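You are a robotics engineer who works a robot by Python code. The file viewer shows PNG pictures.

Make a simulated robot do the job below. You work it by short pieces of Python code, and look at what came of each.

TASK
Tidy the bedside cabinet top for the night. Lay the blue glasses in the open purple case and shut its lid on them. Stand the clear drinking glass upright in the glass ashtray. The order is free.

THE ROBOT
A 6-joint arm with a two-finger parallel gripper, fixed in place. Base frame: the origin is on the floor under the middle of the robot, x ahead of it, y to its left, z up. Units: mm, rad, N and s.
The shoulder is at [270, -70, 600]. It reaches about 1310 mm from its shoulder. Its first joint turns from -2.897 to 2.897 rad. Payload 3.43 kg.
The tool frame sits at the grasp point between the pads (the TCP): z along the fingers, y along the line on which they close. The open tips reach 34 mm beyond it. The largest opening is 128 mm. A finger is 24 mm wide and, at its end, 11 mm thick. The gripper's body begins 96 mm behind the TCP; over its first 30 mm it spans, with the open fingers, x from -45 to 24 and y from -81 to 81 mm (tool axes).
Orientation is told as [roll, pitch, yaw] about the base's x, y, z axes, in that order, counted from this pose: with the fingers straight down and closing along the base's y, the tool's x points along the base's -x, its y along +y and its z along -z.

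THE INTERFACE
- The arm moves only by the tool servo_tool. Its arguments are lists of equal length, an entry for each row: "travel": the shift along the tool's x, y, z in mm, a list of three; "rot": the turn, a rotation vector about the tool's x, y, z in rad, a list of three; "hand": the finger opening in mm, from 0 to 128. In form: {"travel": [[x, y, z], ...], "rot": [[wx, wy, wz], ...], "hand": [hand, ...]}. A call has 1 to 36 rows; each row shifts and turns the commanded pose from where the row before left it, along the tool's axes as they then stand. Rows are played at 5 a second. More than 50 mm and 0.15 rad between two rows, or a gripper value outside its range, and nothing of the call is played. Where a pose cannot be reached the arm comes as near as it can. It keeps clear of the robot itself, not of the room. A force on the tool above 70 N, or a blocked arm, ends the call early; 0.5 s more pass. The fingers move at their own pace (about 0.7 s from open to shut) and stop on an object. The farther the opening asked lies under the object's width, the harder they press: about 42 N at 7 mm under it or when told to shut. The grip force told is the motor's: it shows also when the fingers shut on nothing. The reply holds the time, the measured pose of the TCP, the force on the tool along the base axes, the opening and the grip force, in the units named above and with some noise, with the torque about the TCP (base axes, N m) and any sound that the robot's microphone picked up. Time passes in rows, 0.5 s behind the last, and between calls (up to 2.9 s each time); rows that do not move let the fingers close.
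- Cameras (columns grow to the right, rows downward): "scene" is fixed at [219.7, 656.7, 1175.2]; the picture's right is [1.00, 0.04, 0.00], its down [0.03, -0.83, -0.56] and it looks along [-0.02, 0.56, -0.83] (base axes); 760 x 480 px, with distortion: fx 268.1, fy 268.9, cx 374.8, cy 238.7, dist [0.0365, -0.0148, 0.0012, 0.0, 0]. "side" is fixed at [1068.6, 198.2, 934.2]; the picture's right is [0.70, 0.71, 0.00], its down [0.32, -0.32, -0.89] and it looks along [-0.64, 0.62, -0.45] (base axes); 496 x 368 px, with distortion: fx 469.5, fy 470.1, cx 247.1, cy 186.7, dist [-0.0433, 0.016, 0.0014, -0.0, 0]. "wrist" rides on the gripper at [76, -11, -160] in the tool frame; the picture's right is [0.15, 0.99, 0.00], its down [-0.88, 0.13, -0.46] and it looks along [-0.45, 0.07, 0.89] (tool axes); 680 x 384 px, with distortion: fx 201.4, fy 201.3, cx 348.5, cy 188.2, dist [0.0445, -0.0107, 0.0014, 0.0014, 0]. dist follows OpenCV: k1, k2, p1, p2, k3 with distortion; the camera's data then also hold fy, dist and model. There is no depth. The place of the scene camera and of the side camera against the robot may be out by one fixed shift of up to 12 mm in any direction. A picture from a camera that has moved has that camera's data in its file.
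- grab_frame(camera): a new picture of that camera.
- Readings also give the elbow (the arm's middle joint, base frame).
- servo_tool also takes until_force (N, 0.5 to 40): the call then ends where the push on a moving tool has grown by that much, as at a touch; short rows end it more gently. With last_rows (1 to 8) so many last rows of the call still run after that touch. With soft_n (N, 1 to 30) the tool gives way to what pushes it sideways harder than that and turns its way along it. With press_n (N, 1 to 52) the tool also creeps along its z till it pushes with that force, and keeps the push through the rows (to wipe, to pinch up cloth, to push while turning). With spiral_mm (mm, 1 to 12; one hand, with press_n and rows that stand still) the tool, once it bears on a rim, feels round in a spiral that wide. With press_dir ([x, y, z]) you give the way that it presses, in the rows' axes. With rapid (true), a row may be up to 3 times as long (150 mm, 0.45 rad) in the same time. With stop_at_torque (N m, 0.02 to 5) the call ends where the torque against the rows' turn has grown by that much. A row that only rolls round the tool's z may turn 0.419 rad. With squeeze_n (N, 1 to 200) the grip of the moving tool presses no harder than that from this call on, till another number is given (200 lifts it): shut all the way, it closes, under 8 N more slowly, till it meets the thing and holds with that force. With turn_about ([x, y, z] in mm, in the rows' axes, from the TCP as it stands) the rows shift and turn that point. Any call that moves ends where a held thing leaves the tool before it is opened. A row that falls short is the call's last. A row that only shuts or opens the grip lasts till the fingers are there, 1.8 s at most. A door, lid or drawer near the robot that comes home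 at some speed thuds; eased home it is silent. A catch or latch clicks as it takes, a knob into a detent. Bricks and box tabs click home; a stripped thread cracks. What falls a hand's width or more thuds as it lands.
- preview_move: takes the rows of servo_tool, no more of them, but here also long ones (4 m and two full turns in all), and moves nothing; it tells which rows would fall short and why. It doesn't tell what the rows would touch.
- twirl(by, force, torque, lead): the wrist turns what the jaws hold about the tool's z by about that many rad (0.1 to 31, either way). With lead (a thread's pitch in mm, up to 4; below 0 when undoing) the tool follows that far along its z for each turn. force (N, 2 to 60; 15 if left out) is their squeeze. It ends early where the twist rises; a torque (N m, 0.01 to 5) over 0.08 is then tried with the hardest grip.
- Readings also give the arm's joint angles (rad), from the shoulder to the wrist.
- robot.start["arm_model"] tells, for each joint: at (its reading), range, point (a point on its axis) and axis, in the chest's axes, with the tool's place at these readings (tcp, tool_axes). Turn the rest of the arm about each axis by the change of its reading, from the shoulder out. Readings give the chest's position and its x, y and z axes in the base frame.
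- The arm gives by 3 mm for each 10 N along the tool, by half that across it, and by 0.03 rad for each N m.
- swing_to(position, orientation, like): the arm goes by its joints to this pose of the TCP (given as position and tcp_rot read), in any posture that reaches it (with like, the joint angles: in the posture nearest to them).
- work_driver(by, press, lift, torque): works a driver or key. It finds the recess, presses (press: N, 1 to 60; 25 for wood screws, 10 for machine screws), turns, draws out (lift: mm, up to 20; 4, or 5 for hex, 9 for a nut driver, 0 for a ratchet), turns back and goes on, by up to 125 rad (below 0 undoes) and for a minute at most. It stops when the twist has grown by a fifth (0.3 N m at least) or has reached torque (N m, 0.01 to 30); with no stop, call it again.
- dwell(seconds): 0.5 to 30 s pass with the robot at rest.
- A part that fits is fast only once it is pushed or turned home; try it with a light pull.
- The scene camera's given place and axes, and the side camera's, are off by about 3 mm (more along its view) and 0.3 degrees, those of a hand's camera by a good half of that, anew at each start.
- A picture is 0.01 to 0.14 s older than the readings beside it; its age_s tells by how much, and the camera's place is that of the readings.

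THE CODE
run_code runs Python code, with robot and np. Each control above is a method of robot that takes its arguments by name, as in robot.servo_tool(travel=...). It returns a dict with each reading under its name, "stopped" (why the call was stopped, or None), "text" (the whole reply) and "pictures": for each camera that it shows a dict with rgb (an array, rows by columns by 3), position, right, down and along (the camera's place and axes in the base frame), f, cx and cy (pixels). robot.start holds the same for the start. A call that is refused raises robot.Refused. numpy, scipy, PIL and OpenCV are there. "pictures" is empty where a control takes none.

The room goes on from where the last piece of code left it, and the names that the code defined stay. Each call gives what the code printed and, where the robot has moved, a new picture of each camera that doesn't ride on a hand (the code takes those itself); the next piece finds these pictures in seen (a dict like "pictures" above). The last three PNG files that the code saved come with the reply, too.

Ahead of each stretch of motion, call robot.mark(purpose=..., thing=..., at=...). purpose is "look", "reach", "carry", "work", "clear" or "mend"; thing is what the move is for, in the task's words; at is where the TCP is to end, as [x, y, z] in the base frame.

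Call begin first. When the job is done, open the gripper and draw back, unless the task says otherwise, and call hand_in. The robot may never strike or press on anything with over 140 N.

Request:
begin()

```text
The code runs in /workdir/runs/start0.
time_s: 0.0
position: [-2.2, 788.1, 716.2]
tcp_rot: [0.002, 0.001, 0.002]
ft_force: [0.7, -0.3, -0.5]
moment: [0.02, -0.01, 0.0]
gripper_width: 128.1
grip_force: 0.1
joint angles: [-1.88, 0.716, 0.0, 1.014, 0.0, 1.408, 1.878]
elbow: [145.5, 320.4, 1002.7]
chest position: [269.7, 1.6, 598.5]
chest axes: [[1.0, 0.0004, -0.0007], [-0.0004, 1.0, -0.0022], [0.0007, 0.0022, 1.0]]
at 0 s; pictures: scene, side
```

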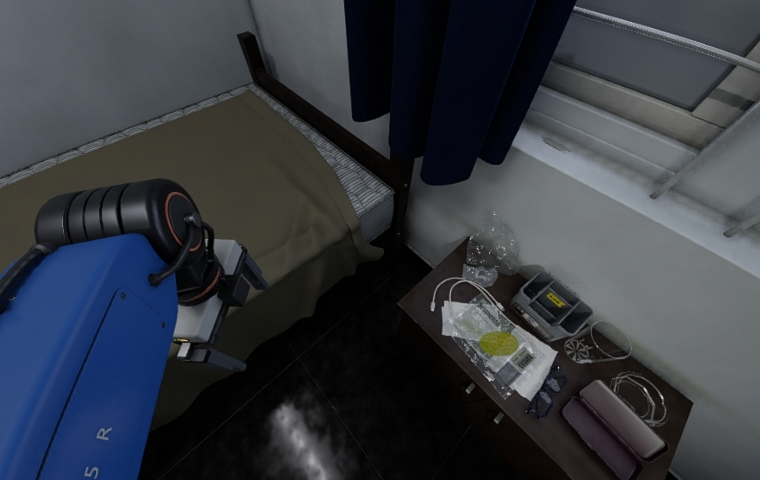

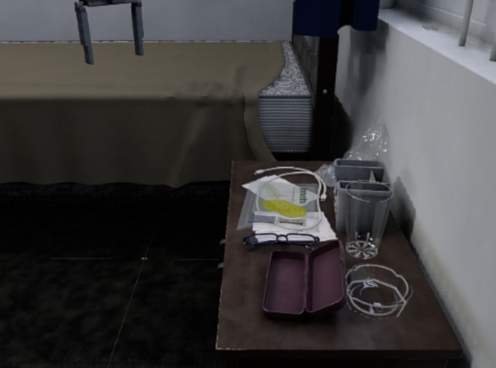

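```python
import numpy as np, cv2, os
from PIL import Image
print(robot.start.keys())
print(robot.start['arm_model'])
for k,p in robot.start['pictures'].items():
    print(k,{a:b for a,b in p.items() if a!='rgb'})
def crop(p,box,s,name,gain=1.0,gamma=1.0):
    im=p['rgb'] if isinstance(p,dict) else p
    x0,y0,x1,y1=box
    c=im[y0:y1,x0:x1].astype(float)/255
    c=np.clip(c*gain,0,1)**gamma
    c=cv2.resize((c*255).astype(np.uint8),None,fx=s,fy=s,interpolation=cv2.INTER_CUBIC)
    Image.fromarray(c).save(name)
P0=robot.start['pictures']
crop(P0['scene'],(390,190,710,480),4,'a.png',1.3,0.7)
crop(P0['side'],(200,110,480,368),4,'b.png',1.3,0.7)
w=robot.grab_frame(camera='wrist')
print(w.keys())
W0=w['pictures']['wrist']
print({a:b for a,b in W0.items() if a!='rgb'})
crop(W0,(0,0,680,384),2,'c.png',1.2,0.7)
```

```text
dict_keys(['stopped', 'text', 'time_s', 'position', 'tcp_rot', 'ft_force', 'moment', 'gripper_width', 'grip_force', 'joint angles', 'elbow', 'chest position', 'chest axes', 'pictures', 'arm_model'])
{'at': [-1.87902, 0.71646, 0.0, 1.01404, -0.00087, 1.40761, 1.87867], 'range': [[-2.86234, 2.86234], [-1.46608, 2.05949], [0.0, 0.0], [0.03491, 2.56563], [-2.86234, 2.86234], [-2.00713, 2.00713], [-3.00197, 3.00197]], 'point': [[-0.3, -71.0, -163.7], [-0.4, -71.3, 1.3], [-34.8, 35.9, 131.0], [-125.1, 318.2, 404.2], [-174.0, 471.8, 424.0], [-273.3, 783.8, 371.9], [-273.3, 784.2, 301.9]], 'axis': [[0.0007, 0.0022, -1.0], [-0.9529, -0.3034, -0.0014], [0.0, 0.0, 0.0], [-0.9529, -0.3034, -0.0014], [-0.2995, 0.9411, -0.1572], [-0.9528, -0.3036, -0.0022], [0.0004, 0.0057, -1.0]], 'slides': [False, False, False, False, False, False, False], 'tcp': [-273.2, 785.2, 120.9], 'tool_axes': [[-1.0, -0.0006, -0.0004], [-0.0006, 1.0, 0.0057], [0.0004, 0.0057, -1.0]]}
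scene {'position': array([ 219.7,  656.7, 1175.2]), 'right': array([0.9991, 0.0413, 0.    ]), 'down': array([ 0.0343, -0.8296, -0.5573]), 'along': array([-0.023 ,  0.5568, -0.8303]), 'f': 268.1, 'cx': 374.8, 'cy': 238.7, 'fy': 268.9, 'dist': array([ 0.0365, -0.0148,  0.0012,  0.    ,  0.    ]), 'model': 'radial', 'age_s': 0.083}
wrist {'position': array([-78.4, 776.8, 875.5]), 'right': array([-0.1463,  0.9893,  0.0019]), 'down': array([0.8808, 0.1294, 0.4556]), 'along': array([ 0.4504,  0.0683, -0.8902]), 'f': 201.4, 'cx': 348.5, 'cy': 188.2, 'fy': 201.3, 'dist': array([ 0.0445, -0.0107,  0.0014,  0.0014,  0.    ]), 'model': 'radial', 'age_s': 0.091}
side {'position': array([1068.6,  198.2,  934.2]), 'right': array([0.6992, 0.7149, 0.    ]), 'down': array([ 0.3243, -0.3172, -0.8912]), 'along': array([-0.6372,  0.6231, -0.4536]), 'f': 469.5, 'cx': 247.1, 'cy': 186.7, 'fy': 470.1, 'dist': array([-0.0433,  0.016 ,  0.0014, -0.    ,  0.    ]), 'model': 'radial', 'age_s': 0.082}
dict_keys(['stopped', 'text', 'taken', 'pictures'])
{'position': array([-78.4, 776.8, 875.5]), 'right': array([-0.1463,  0.9893,  0.0019]), 'down': array([0.8808, 0.1294, 0.4556]), 'along': array([ 0.4504,  0.0683, -0.8902]), 'f': 201.4, 'cx': 348.5, 'cy': 188.2, 'fy': 201.3, 'dist': array([ 0.0445, -0.0107,  0.0014,  0.0014,  0.    ]), 'model': 'radial', 'age_s': 0.091}
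at 0 s; pictures: a.png, b.png, c.png
```

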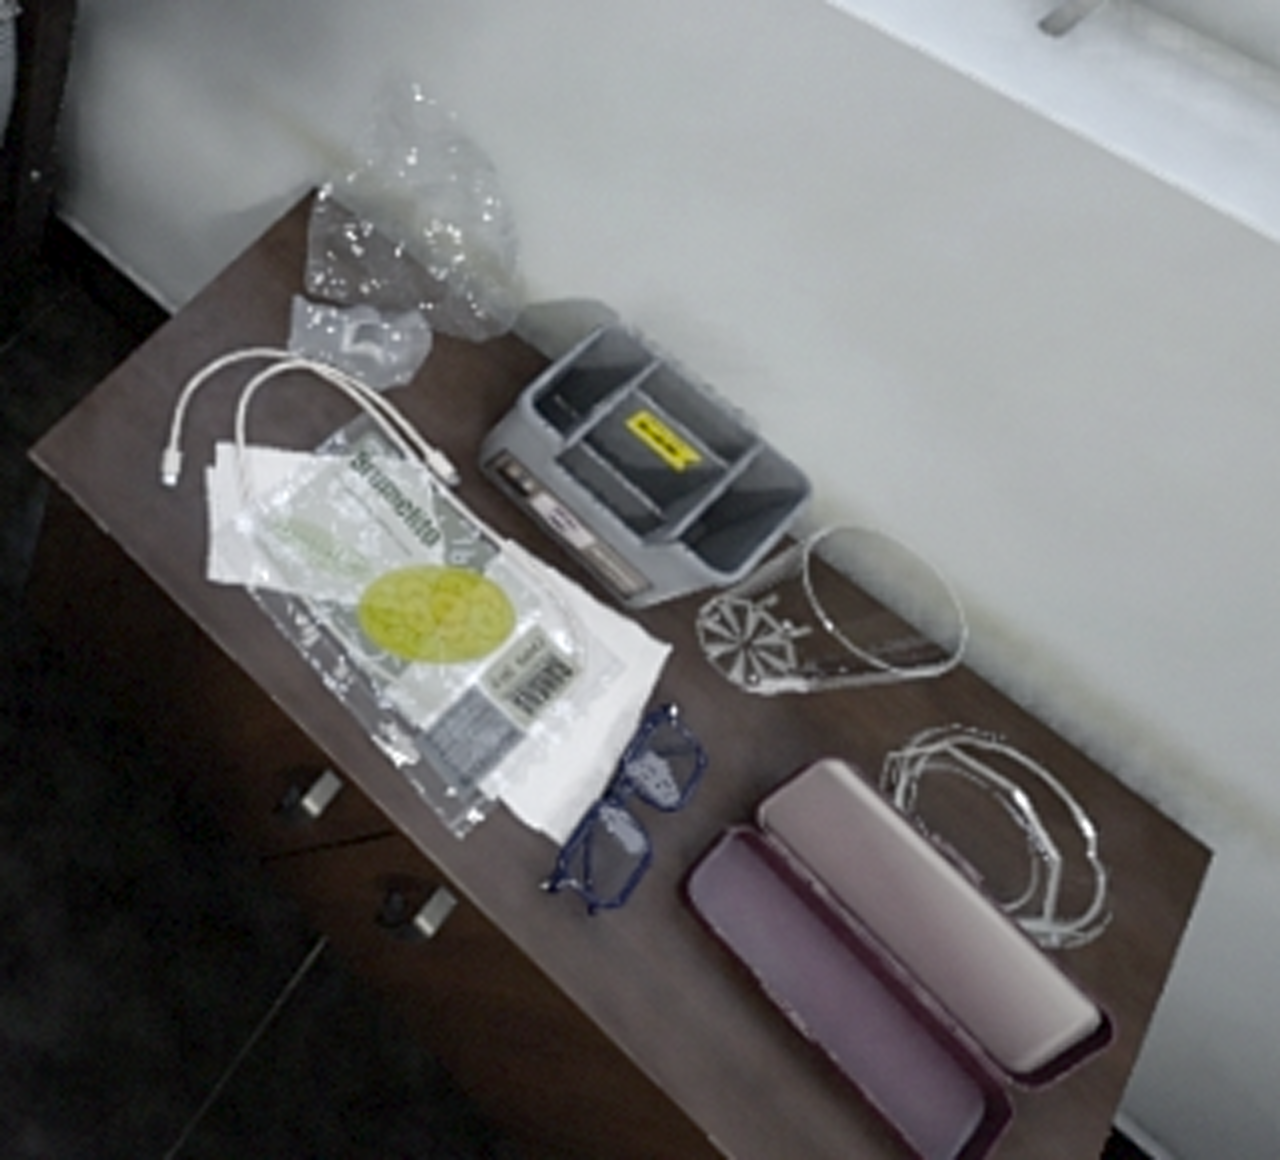

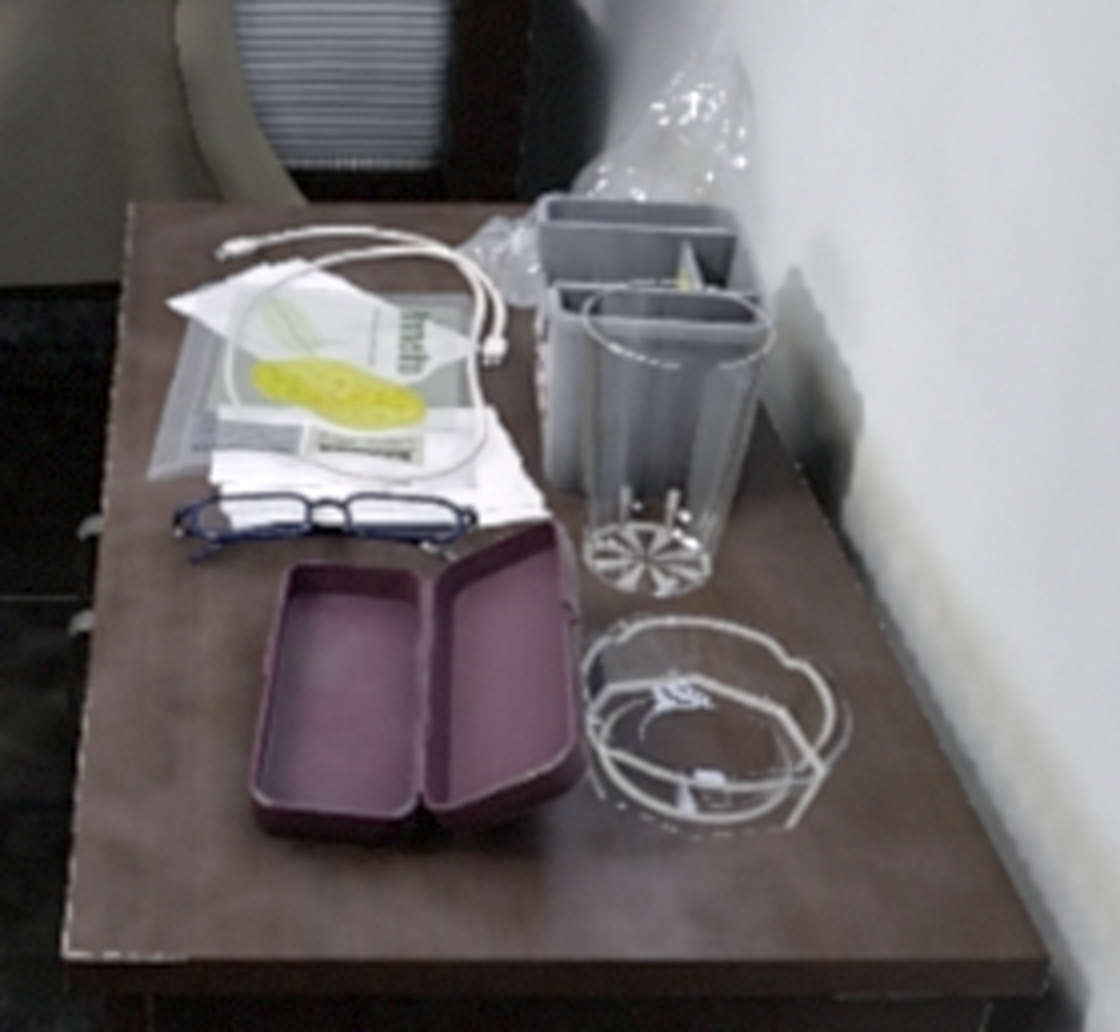

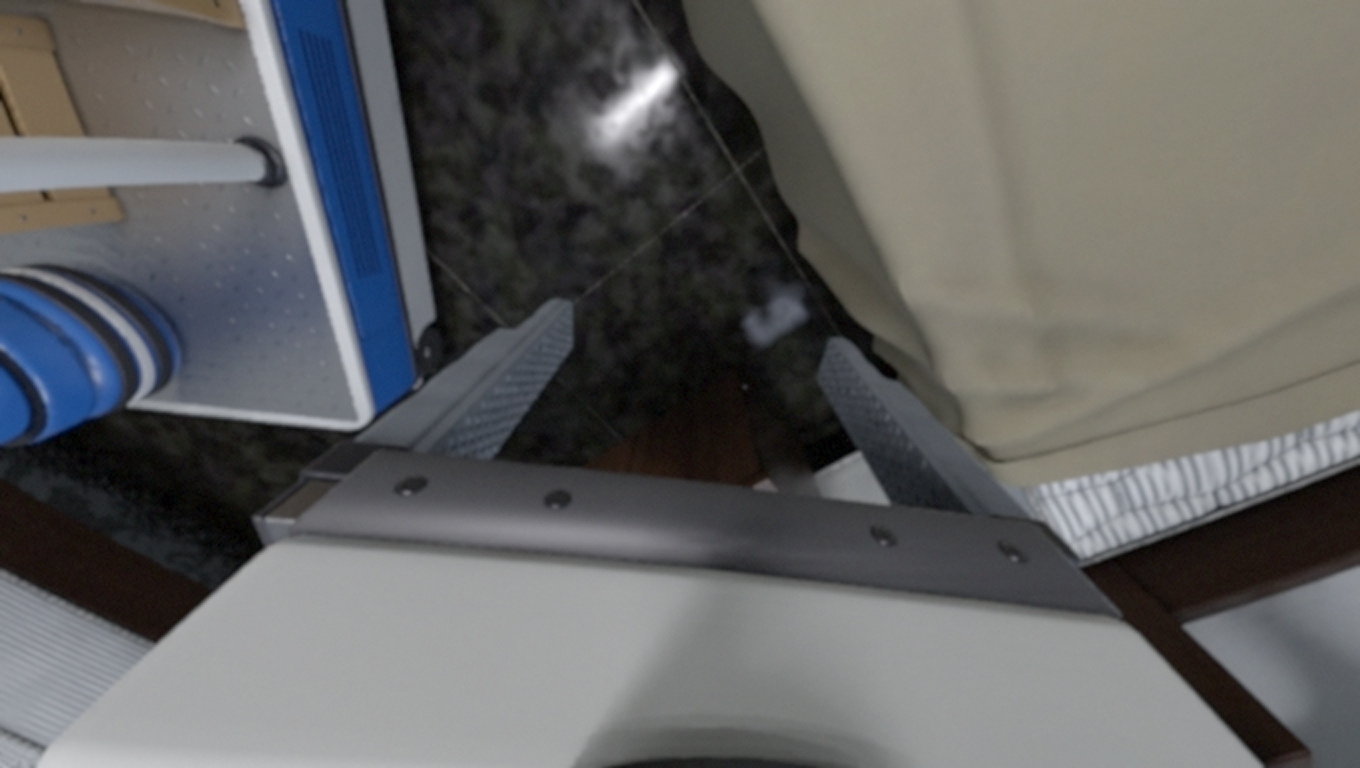

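```python
from scipy.spatial.transform import Rotation as Rot
def avg(cam,n=8):
    ims=[];p=None
    for i in range(n):
        p=robot.grab_frame(camera=cam)['pictures'][cam]; ims.append(p['rgb'].astype(float))
    q=dict(p); q['rgb']=np.clip(np.mean(ims,0),0,255).astype(np.uint8); q['rgbf']=np.mean(ims,0); q['sd']=np.std(ims,0).mean()
    return q
def Kd(p): return np.array([[p['f'],0,p['cx']],[0,p.get('fy',p['f']),p['cy']],[0,0,1.]]),np.array(p['dist'],float)
def Rc(p):
    M=np.array([p['right'],p['down'],p['along']],float); U,_,V=np.linalg.svd(M); return U@V
def ray(p,uv):
    K,d=Kd(p); x=cv2.undistortPointsIter(np.array([[uv]],float),K,d,None,None,(3,50,1e-9))[0,0]
    v=Rc(p).T@np.array([x[0],x[1],1.]); return np.array(p['position'],float),v/np.linalg.norm(v)
def proj(p,X):
    X=np.atleast_2d(np.array(X,float)); K,d=Kd(p); Y=(X-p['position'])@Rc(p).T
    return cv2.projectPoints(Y,np.zeros(3),np.zeros(3),K,d)[0][:,0]
def onz(p,uv,z):
    o,v=ray(p,uv); return o+v*(z-o[2])/v[2]
def tri(obs):
    A=np.zeros((3,3));b=np.zeros(3);rs=[]
    for p,uv in obs:
        o,v=ray(p,uv);M=np.eye(3)-np.outer(v,v);A+=M;b+=M@o;rs.append((o,M))
    X=np.linalg.solve(A,b);return X,[round(float(np.linalg.norm(M@(X-o))),1) for o,M in rs]
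def un(uv,box,s): return ((uv[0]+.5)/s-.5+box[0],(uv[1]+.5)/s-.5+box[1])
np.set_printoptions(precision=1,suppress=True)
S0=avg('scene',10);D0=avg('side',10);print(S0['sd'],D0['sd'])
bs=(390,190);bd=(200,110)
pairs={'tblFL':((29,456),(130,203)),'tblBR':((1213,852),(1048,958)),'glassbot':((745,642),(648,558)),'glassrim':((886,601),(679,326)),
'hingeL':((754,822),(428,578)),'hingeR':((1010,1078),(419,797)),'plug1':((170,485),(222,251)),'plug2':((455,482),(494,360)),'paper':((670,648),(552,518)),'glL':((549,886),(178,520)),'glR':((673,710),(472,517))}
for k,(a,b) in pairs.items(): print(k,tri([(S0,un(a,bs,4)),(D0,un(b,bd,4))]))
crop(S0,(510,340,610,430),12,'a.png',1.6,0.6)
crop(D0,(235,215,335,265),12,'b.png',1.6,0.6)
crop(D0,(255,170,425,330),7,'c.png',1.6,0.6)
```

```text
0.7039830138489467 0.705809655837535
tblFL (array([270.2, 925.4, 458.5]), [0.8, 0.8])
tblBR (array([941.7, 726.8, 452.8]), [1.6, 1.6])
glassbot (array([715. , 828.3, 456. ]), [1.1, 1.1])
glassrim (array([716.3, 825.2, 573.7]), [1.6, 1.6])
hingeL (array([671.1, 727.7, 473.6]), [0.1, 0.1])
hingeR (array([756. , 619.6, 475. ]), [0.9, 0.9])
plug1 (array([365.8, 909.2, 462.2]), [2.2, 2.2])
plug2 (array([557.9, 920.5, 460. ]), [1.4, 1.4])
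paper (array([666.9, 822.1, 457.4]), [1.3, 1.3])
glL (array([554.3, 692.7, 463.5]), [0.7, 0.7])
glR (array([649.8, 784.5, 467.7]), [0.6, 0.6])
at 0 s; pictures: a.png, b.png, c.png
```

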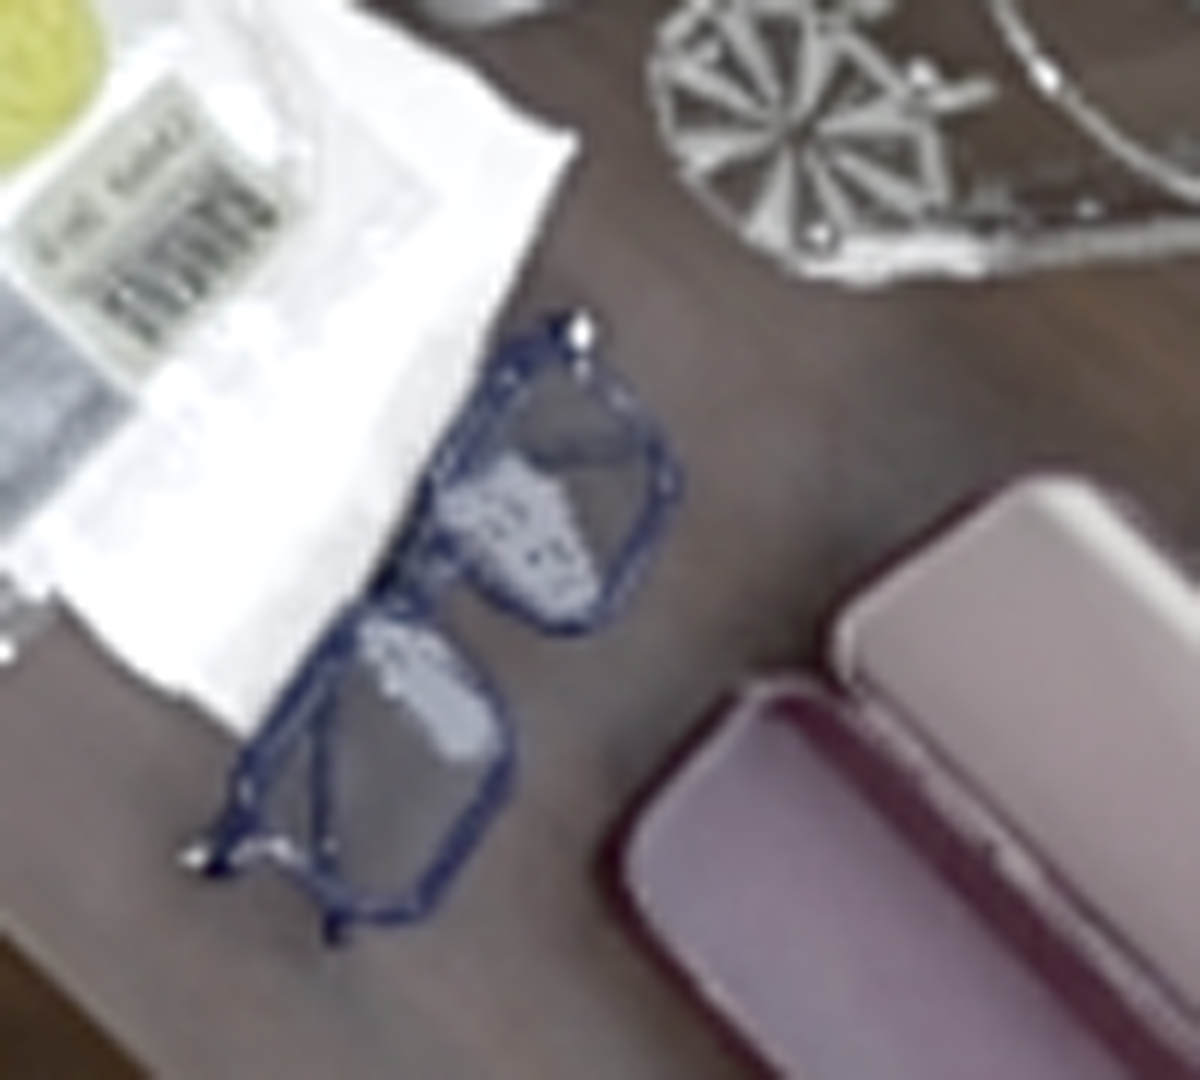

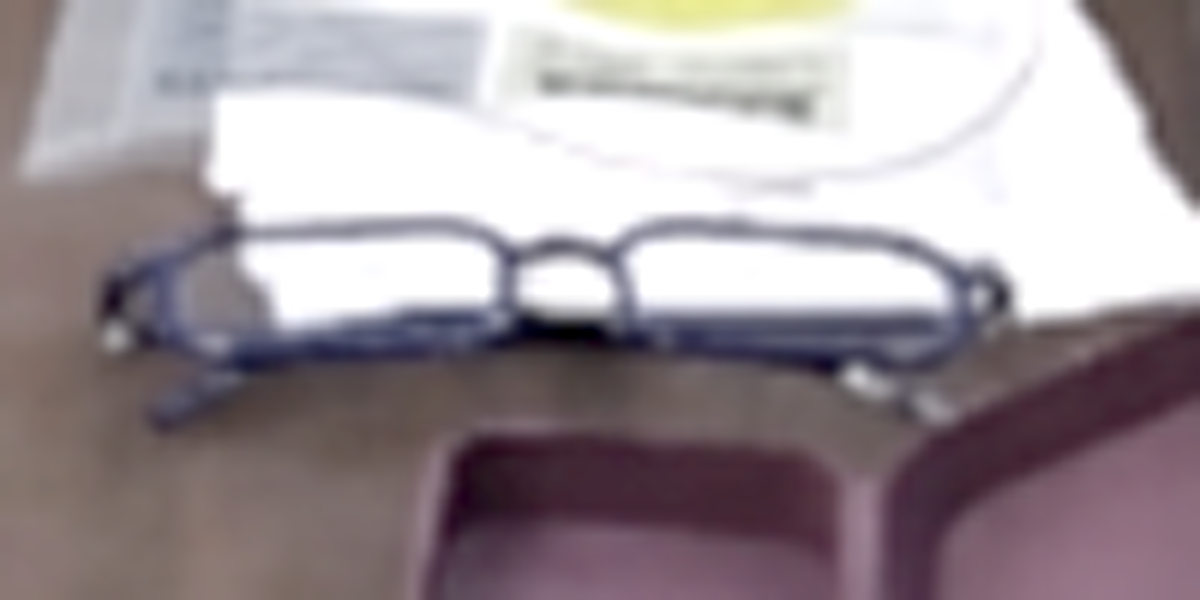

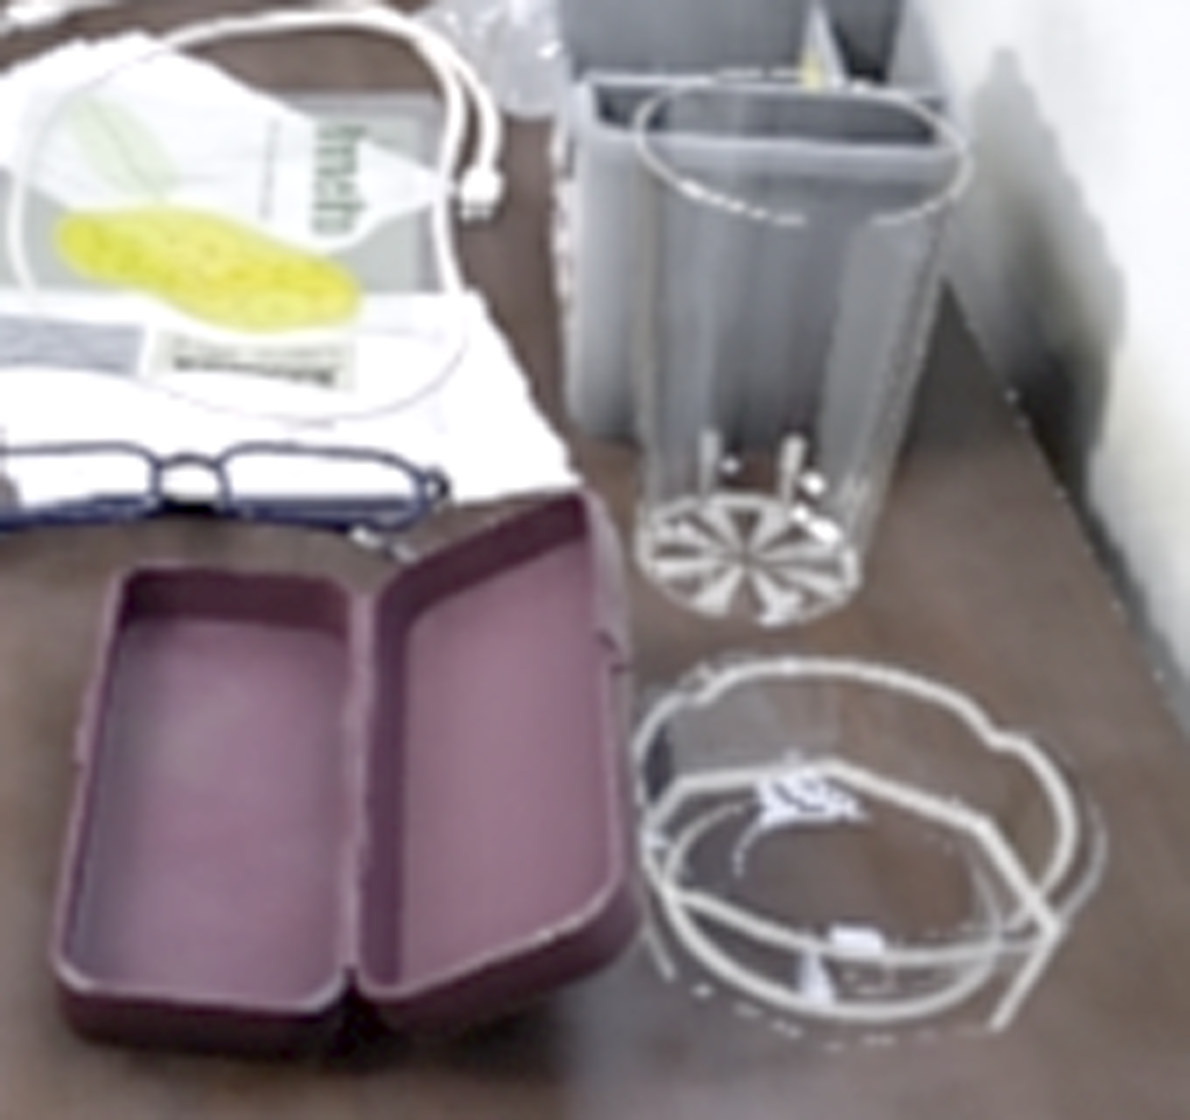

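```python
def ortho(p,z,x0,x1,y0,y1,s,name=None,gain=1.4,gamma=.65,grid=20):
    xs=np.arange(x0,x1,1/s);ys=np.arange(y1,y0,-1/s);X,Y=np.meshgrid(xs,ys)
    uv=proj(p,np.c_[X.ravel(),Y.ravel(),np.full(X.size,z)]).reshape(*X.shape,2).astype(np.float32)
    im=cv2.remap(p['rgb'],uv[...,0],uv[...,1],cv2.INTER_CUBIC)
    im=(np.clip(im/255*gain,0,1)**gamma*255).astype(np.uint8).copy()
    if grid:
        for x in range(int(np.ceil(x0/grid))*grid,int(x1),grid):
            cv2.line(im,(int((x-x0)*s),0),(int((x-x0)*s),12),(0,255,0),1);cv2.putText(im,str(x),(int((x-x0)*s)-12,24),0,.4,(0,255,0))
            for y in range(int(np.ceil(y0/grid))*grid,int(y1),grid): cv2.circle(im,(int((x-x0)*s),int((y1-y)*s)),1,(0,255,0),-1)
        for y in range(int(np.ceil(y0/grid))*grid,int(y1),grid):
            cv2.putText(im,str(y),(2,int((y1-y)*s)+4),0,.4,(0,255,0))
    if name: Image.fromarray(im).save(name)
    return im
ortho(S0,474,520,920,540,900,3,'a.png');ortho(D0,474,520,920,540,900,3,'b.png')
crop(S0,(550,360,700,480),8,'c.png',1.6,0.6)
```

```text
at 0 s; pictures: a.png, b.png, c.png
```

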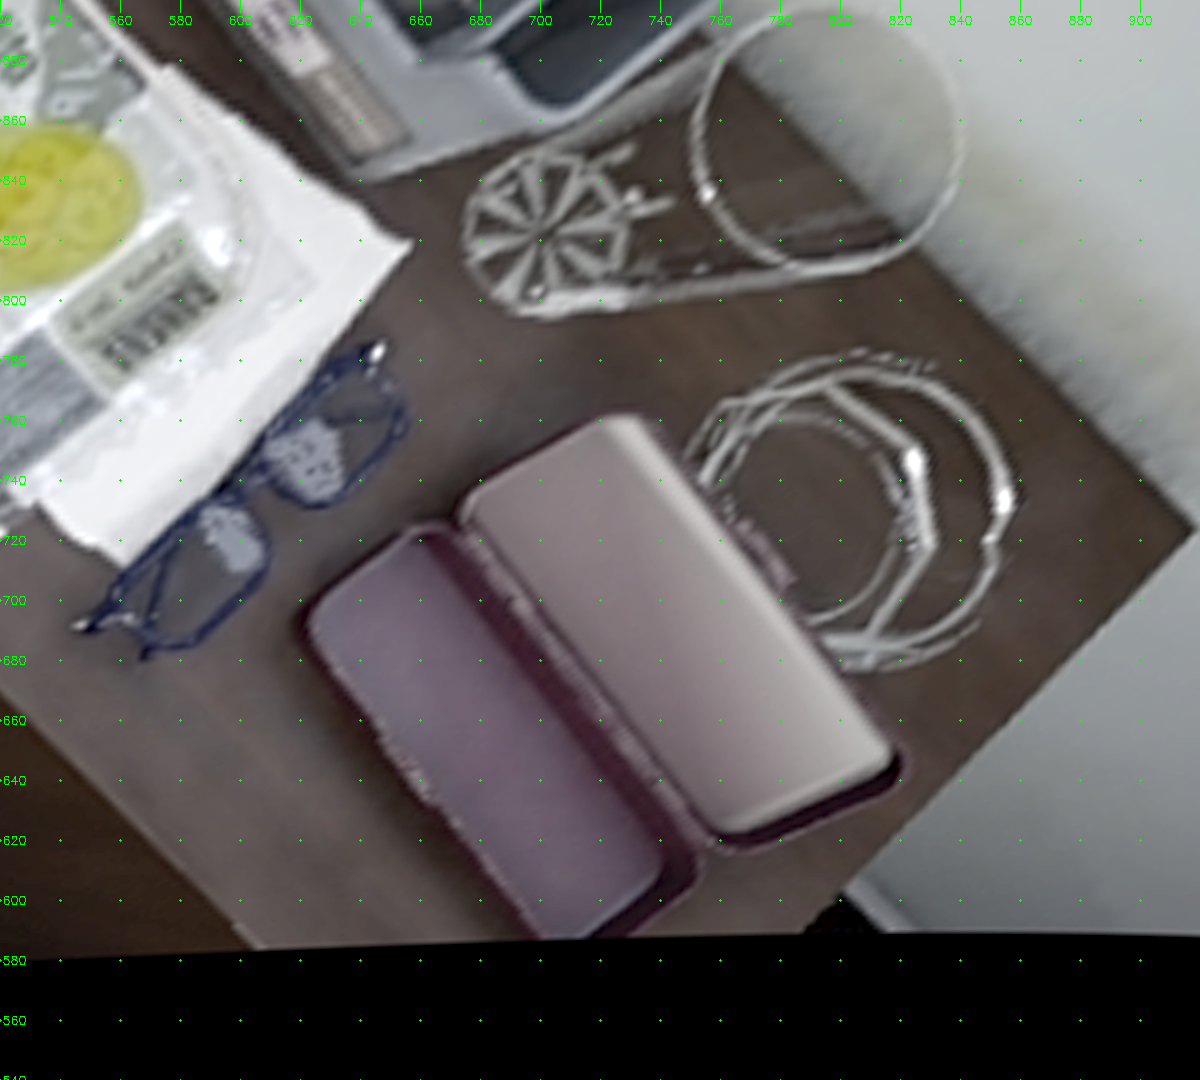

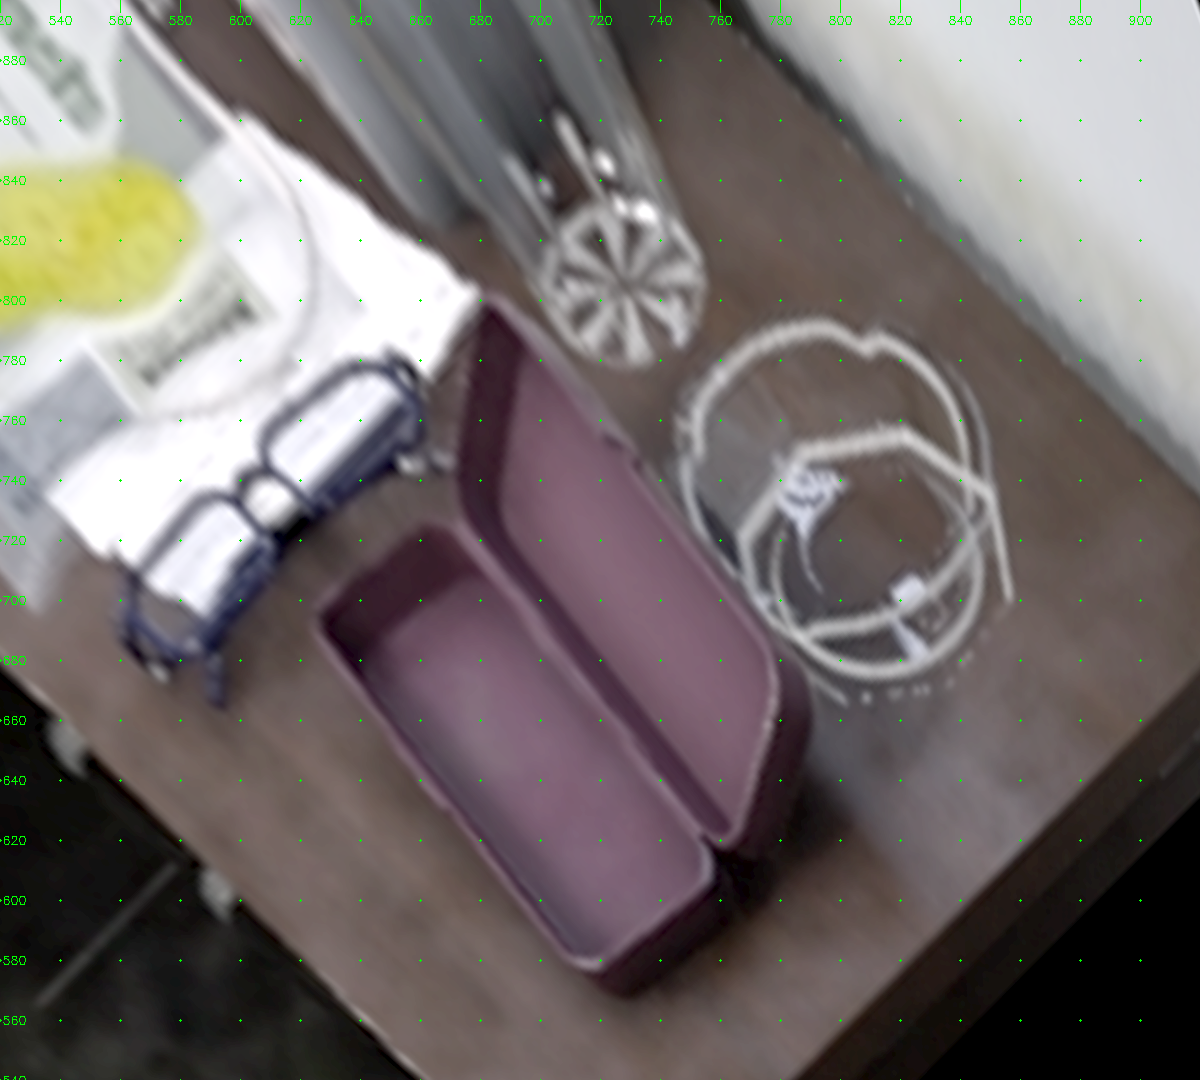

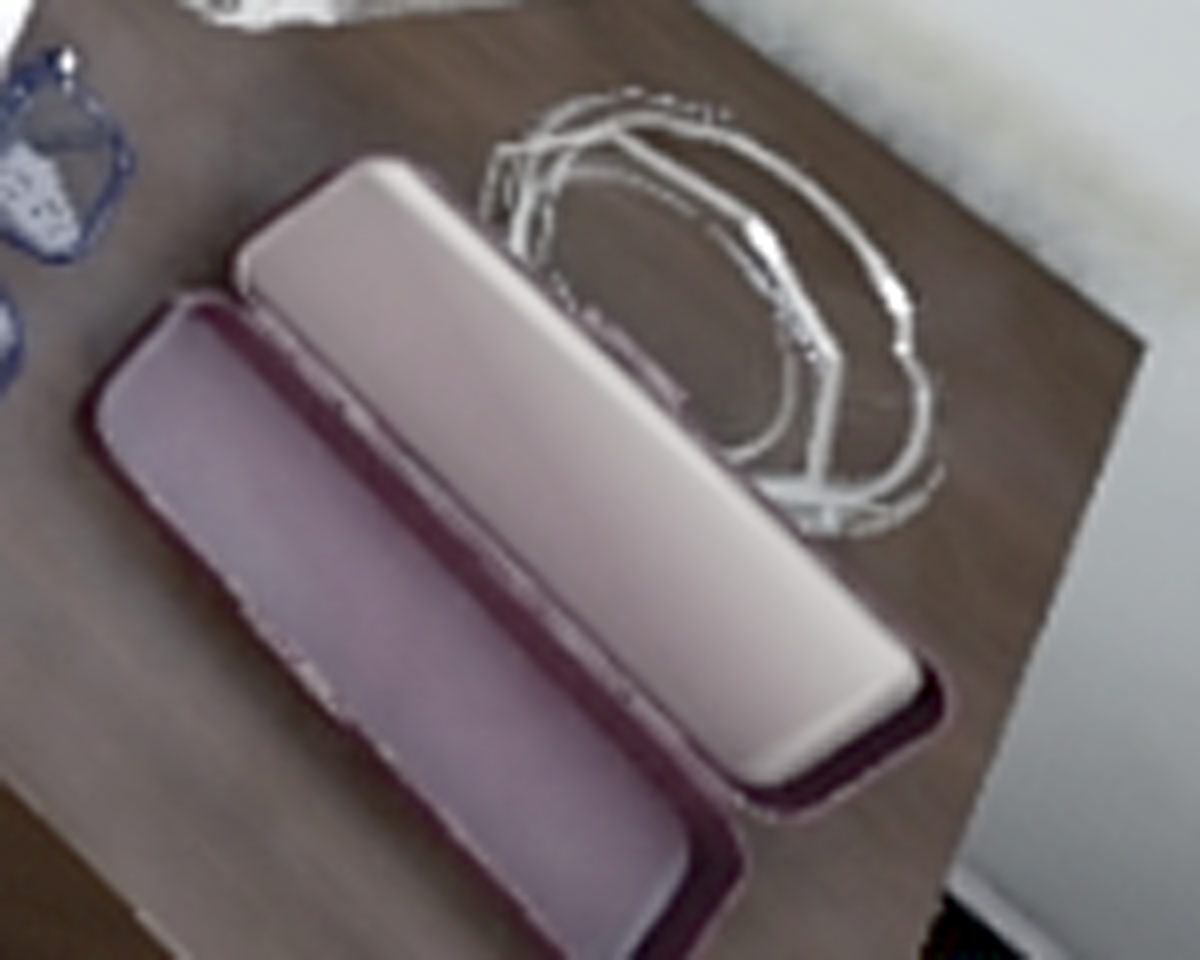

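```python
def onplane(p,uv,n,d):
    o,v=ray(p,uv);n=np.array(n,float);return o+v*(d-o@n)/(v@n)
for uv in [(130,203),(62,958),(1048,958),(760,400)]: print('tbl side',onz(D0,un(uv,bd,4),455))
for uv in [(29,456),(316,186),(1213,852),(700,1150),(1095,1158)]: print('tbl scene',onz(S0,un(uv,bs,4),455))
nw=np.array([.713,.701,0])
for d in (1185,1200):
    print(d,'sill',[onplane(S0,uv,nw,d) for uv in [(597.5,190),(710,250)]],[onplane(D0,uv,nw,d) for uv in [(385,27),(495,98)]])
# lid corners
b1=(550,360);b2=(255,170)
print('lid far',tri([(S0,un((395,150),b1,8)),(D0,un((588,495),b2,7))]))
print('lid near',tri([(S0,un((950,690),b1,8)),(D0,un((612,880),b2,7))]))
print('notch',tri([(S0,un((902,345),b1,8)),(D0,un((995,738),b2,7))]))
print('oct',tri([(S0,un((835,355),b1,8)),(D0,un((1052,930),b2,7))]),tri([(S0,un((755,225),b1,8)),(D0,un((985,825),b2,7))]))
# glasses
b1=(510,340);b2=(235,215)
for k,a,b in [('bridge',(415,560),(565,245)),('hingeL',(215,860),(115,300)),('hingeR',(570,325),(990,285)),('tipL',(335,935),(158,420))]:
    print(k,tri([(S0,un(a,b1,12)),(D0,un(b,b2,12))]))
crop(S0,(130,200,330,400),5,'a.png',1.6,0.6)
crop(D0,(40,0,180,90),8,'b.png',1.6,0.6)
```

```text
tbl side [264.2 931.9 455. ]
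tbl side [708.9 489.9 455. ]
tbl side [942.9 726.4 455. ]
tbl side [675.1 993.9 455. ]
tbl scene [269.9 925.9 455. ]
tbl scene [ 503.3 1162.4  455. ]
tbl scene [937.9 725.5 455. ]
tbl scene [602.4 584.6 455. ]
tbl scene [800.5 587.8 455. ]
1185 sill [array([ 633.8, 1045.8,  790.4]), array([761.5, 915.9, 790.8])] [array([ 511.1, 1170.6,  781.9]), array([889.3, 785.9, 778.3])]
1200 sill [array([ 644.7, 1056.1,  780.2]), array([775.8, 922.8, 780.6])] [array([ 481.6, 1222. ,  773.9]), array([879.8, 816.9, 770.1])]
lid far (array([709.5, 759.8, 504.2]), [0.6, 0.6])
lid near (array([796. , 645.7, 506.8]), [1.9, 1.9])
notch (array([826.8, 724.7, 511. ]), [9.6, 9.6])
oct (array([844.8, 726.2, 469.7]), [10.7, 10.7]) (array([823.4, 750.2, 476.8]), [1.5, 1.5])
bridge (array([601.6, 741.7, 473.4]), [0.2, 0.2])
hingeL (array([555. , 692.4, 464.3]), [0.4, 0.4])
hingeR (array([648.1, 785.3, 467.8]), [0.4, 0.4])
tipL (array([576. , 681.7, 458.3]), [0.2, 0.2])
at 0 s; pictures: a.png, b.png
```

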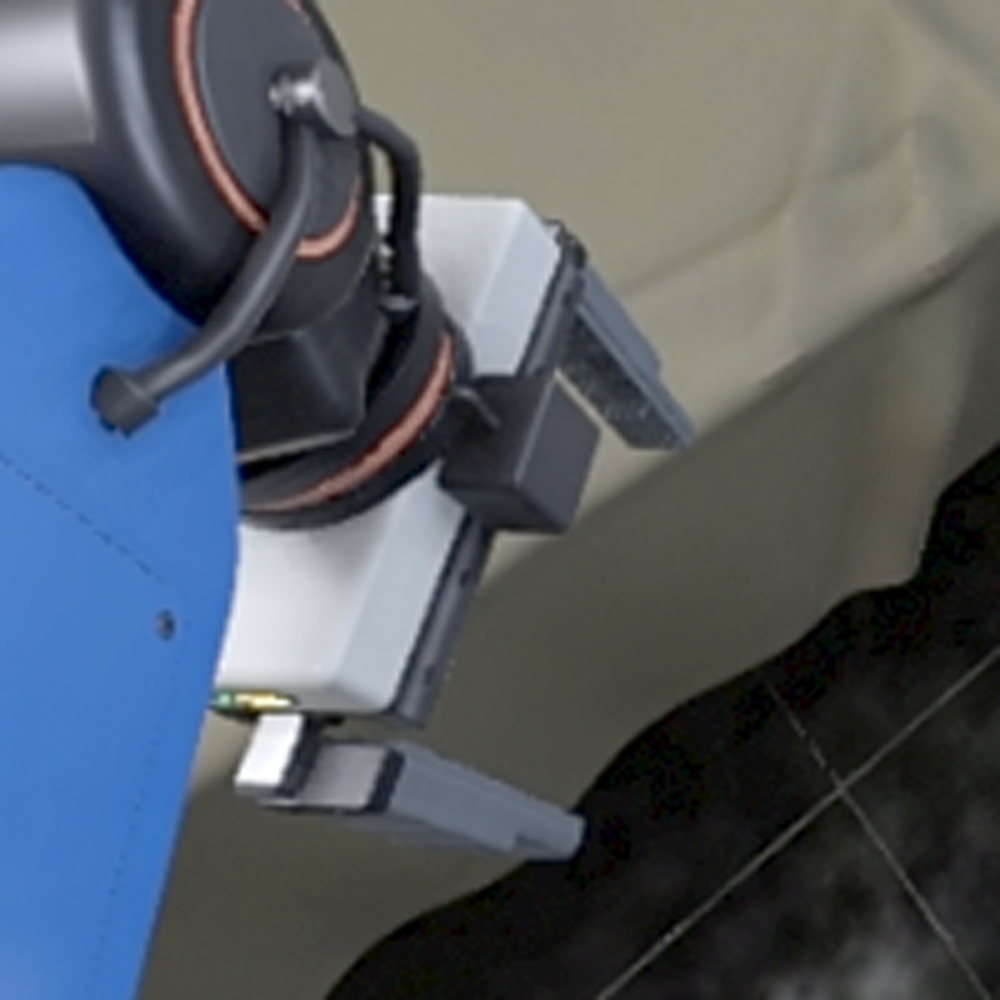

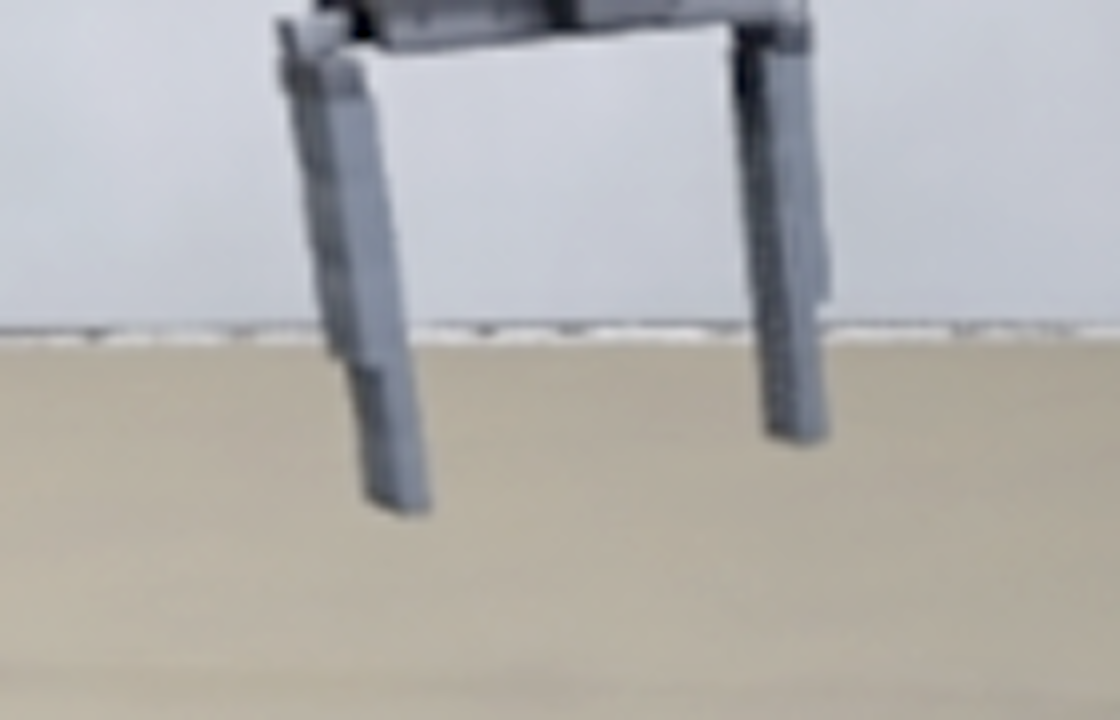

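```python
R0=np.diag([-1.,1,-1])
def Rof(rpy): return Rot.from_euler('xyz',rpy).as_matrix()@R0
def Ryaw(deg): return Rof([0,0,np.radians(deg)])
class St: pass
st=St(); st.p=np.array(robot.start['position'],float); st.R=Rof(robot.start['tcp_rot']); st.h=128.; st.last=robot.start
def rows_from(poses):
    p,R=st.p.copy(),st.R.copy();T=[];W=[];H=[]
    for q,Q,h in poses:
        T.append((R.T@(np.array(q)-p)).tolist());W.append(Rot.from_matrix(R.T@Q).as_rotvec().tolist());H.append(float(np.clip(h,0,128)));p,R=np.array(q,float),Q
    return dict(travel=T,rot=W,hand=H)
def slerp(A,B,t): return A@Rot.from_rotvec(t*Rot.from_matrix(A.T@B).as_rotvec()).as_matrix()
def ease(t): return 0.5*(t+t*t*(3-2*t))
def line(p1,R1=None,h1=None,n=10,frm=None,e=ease):
    p0,Ra,h0=frm if frm else (st.p,st.R,st.h)
    R1=Ra if R1 is None else R1; h1=h0 if h1 is None else h1
    return [(p0+(np.array(p1,float)-p0)*e(i/n),slerp(Ra,R1,e(i/n)),h0+(h1-h0)*e(i/n)) for i in range(1,n+1)]
def show(r):
    print('stopped',r['stopped'],'| t',r['time_s'],'pos',r['position'],'rot',r['tcp_rot'],'F',r['ft_force'],'M',r['moment'],'w',r['gripper_width'],'gf',r['grip_force'])
    for l in r['text'].split('\n'):
        if not l.startswith(('time_s','position','tcp_rot','ft_force','moment','gripper_width','grip_force','chest','elbow')): print('   ',l)
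def play(poses,**kw):
    r=robot.servo_tool(**rows_from(poses),**kw); st.last=r
    if r['stopped'] or 'press_n' in kw or 'soft_n' in kw:
        st.p=np.array(r['position'],float);st.R=Rof(r['tcp_rot']);st.h=poses[-1][2]
    else:
        st.p,st.R,st.h=np.array(poses[-1][0],float),poses[-1][1],poses[-1][2]
    show(r);print('cmd-meas',st.p-np.array(r['position']));return r
def prev(poses):
    print(robot.preview_move(**rows_from(poses))['text'])
tgt=[604,738,565]
ps=line(tgt,Ryaw(44.5),62,n=19)
prev(ps)
robot.mark(purpose='reach',thing='blue glasses',at=[604,738,492])
r=play(ps)
W1=avg('wrist',8);S1=avg('scene',6);D1=avg('side',6)
crop(W1,(0,0,680,384),2,'a.png',1.2,0.7)
crop(W1,(220,60,480,250),5,'b.png',1.2,0.7)
```

```text
every row is in reach
stopped None | t 5.6 pos [603.0, 736.9, 566.5] rot [-0.001, -0.003, 0.778] F [0.2, 0.1, -1.0] M [-0.01, 0.02, 0.0] w 61.7 gf 0.1
    joint angles: [-1.18, 0.726, 0.0, 1.306, -0.003, 1.107, 0.405]
    joints allow a turn about the tool's z of: [2.618, -3.316]
cmd-meas [ 1.   1.1 -1.5]
at 6 s; pictures: scene, side, a.png, b.png
```

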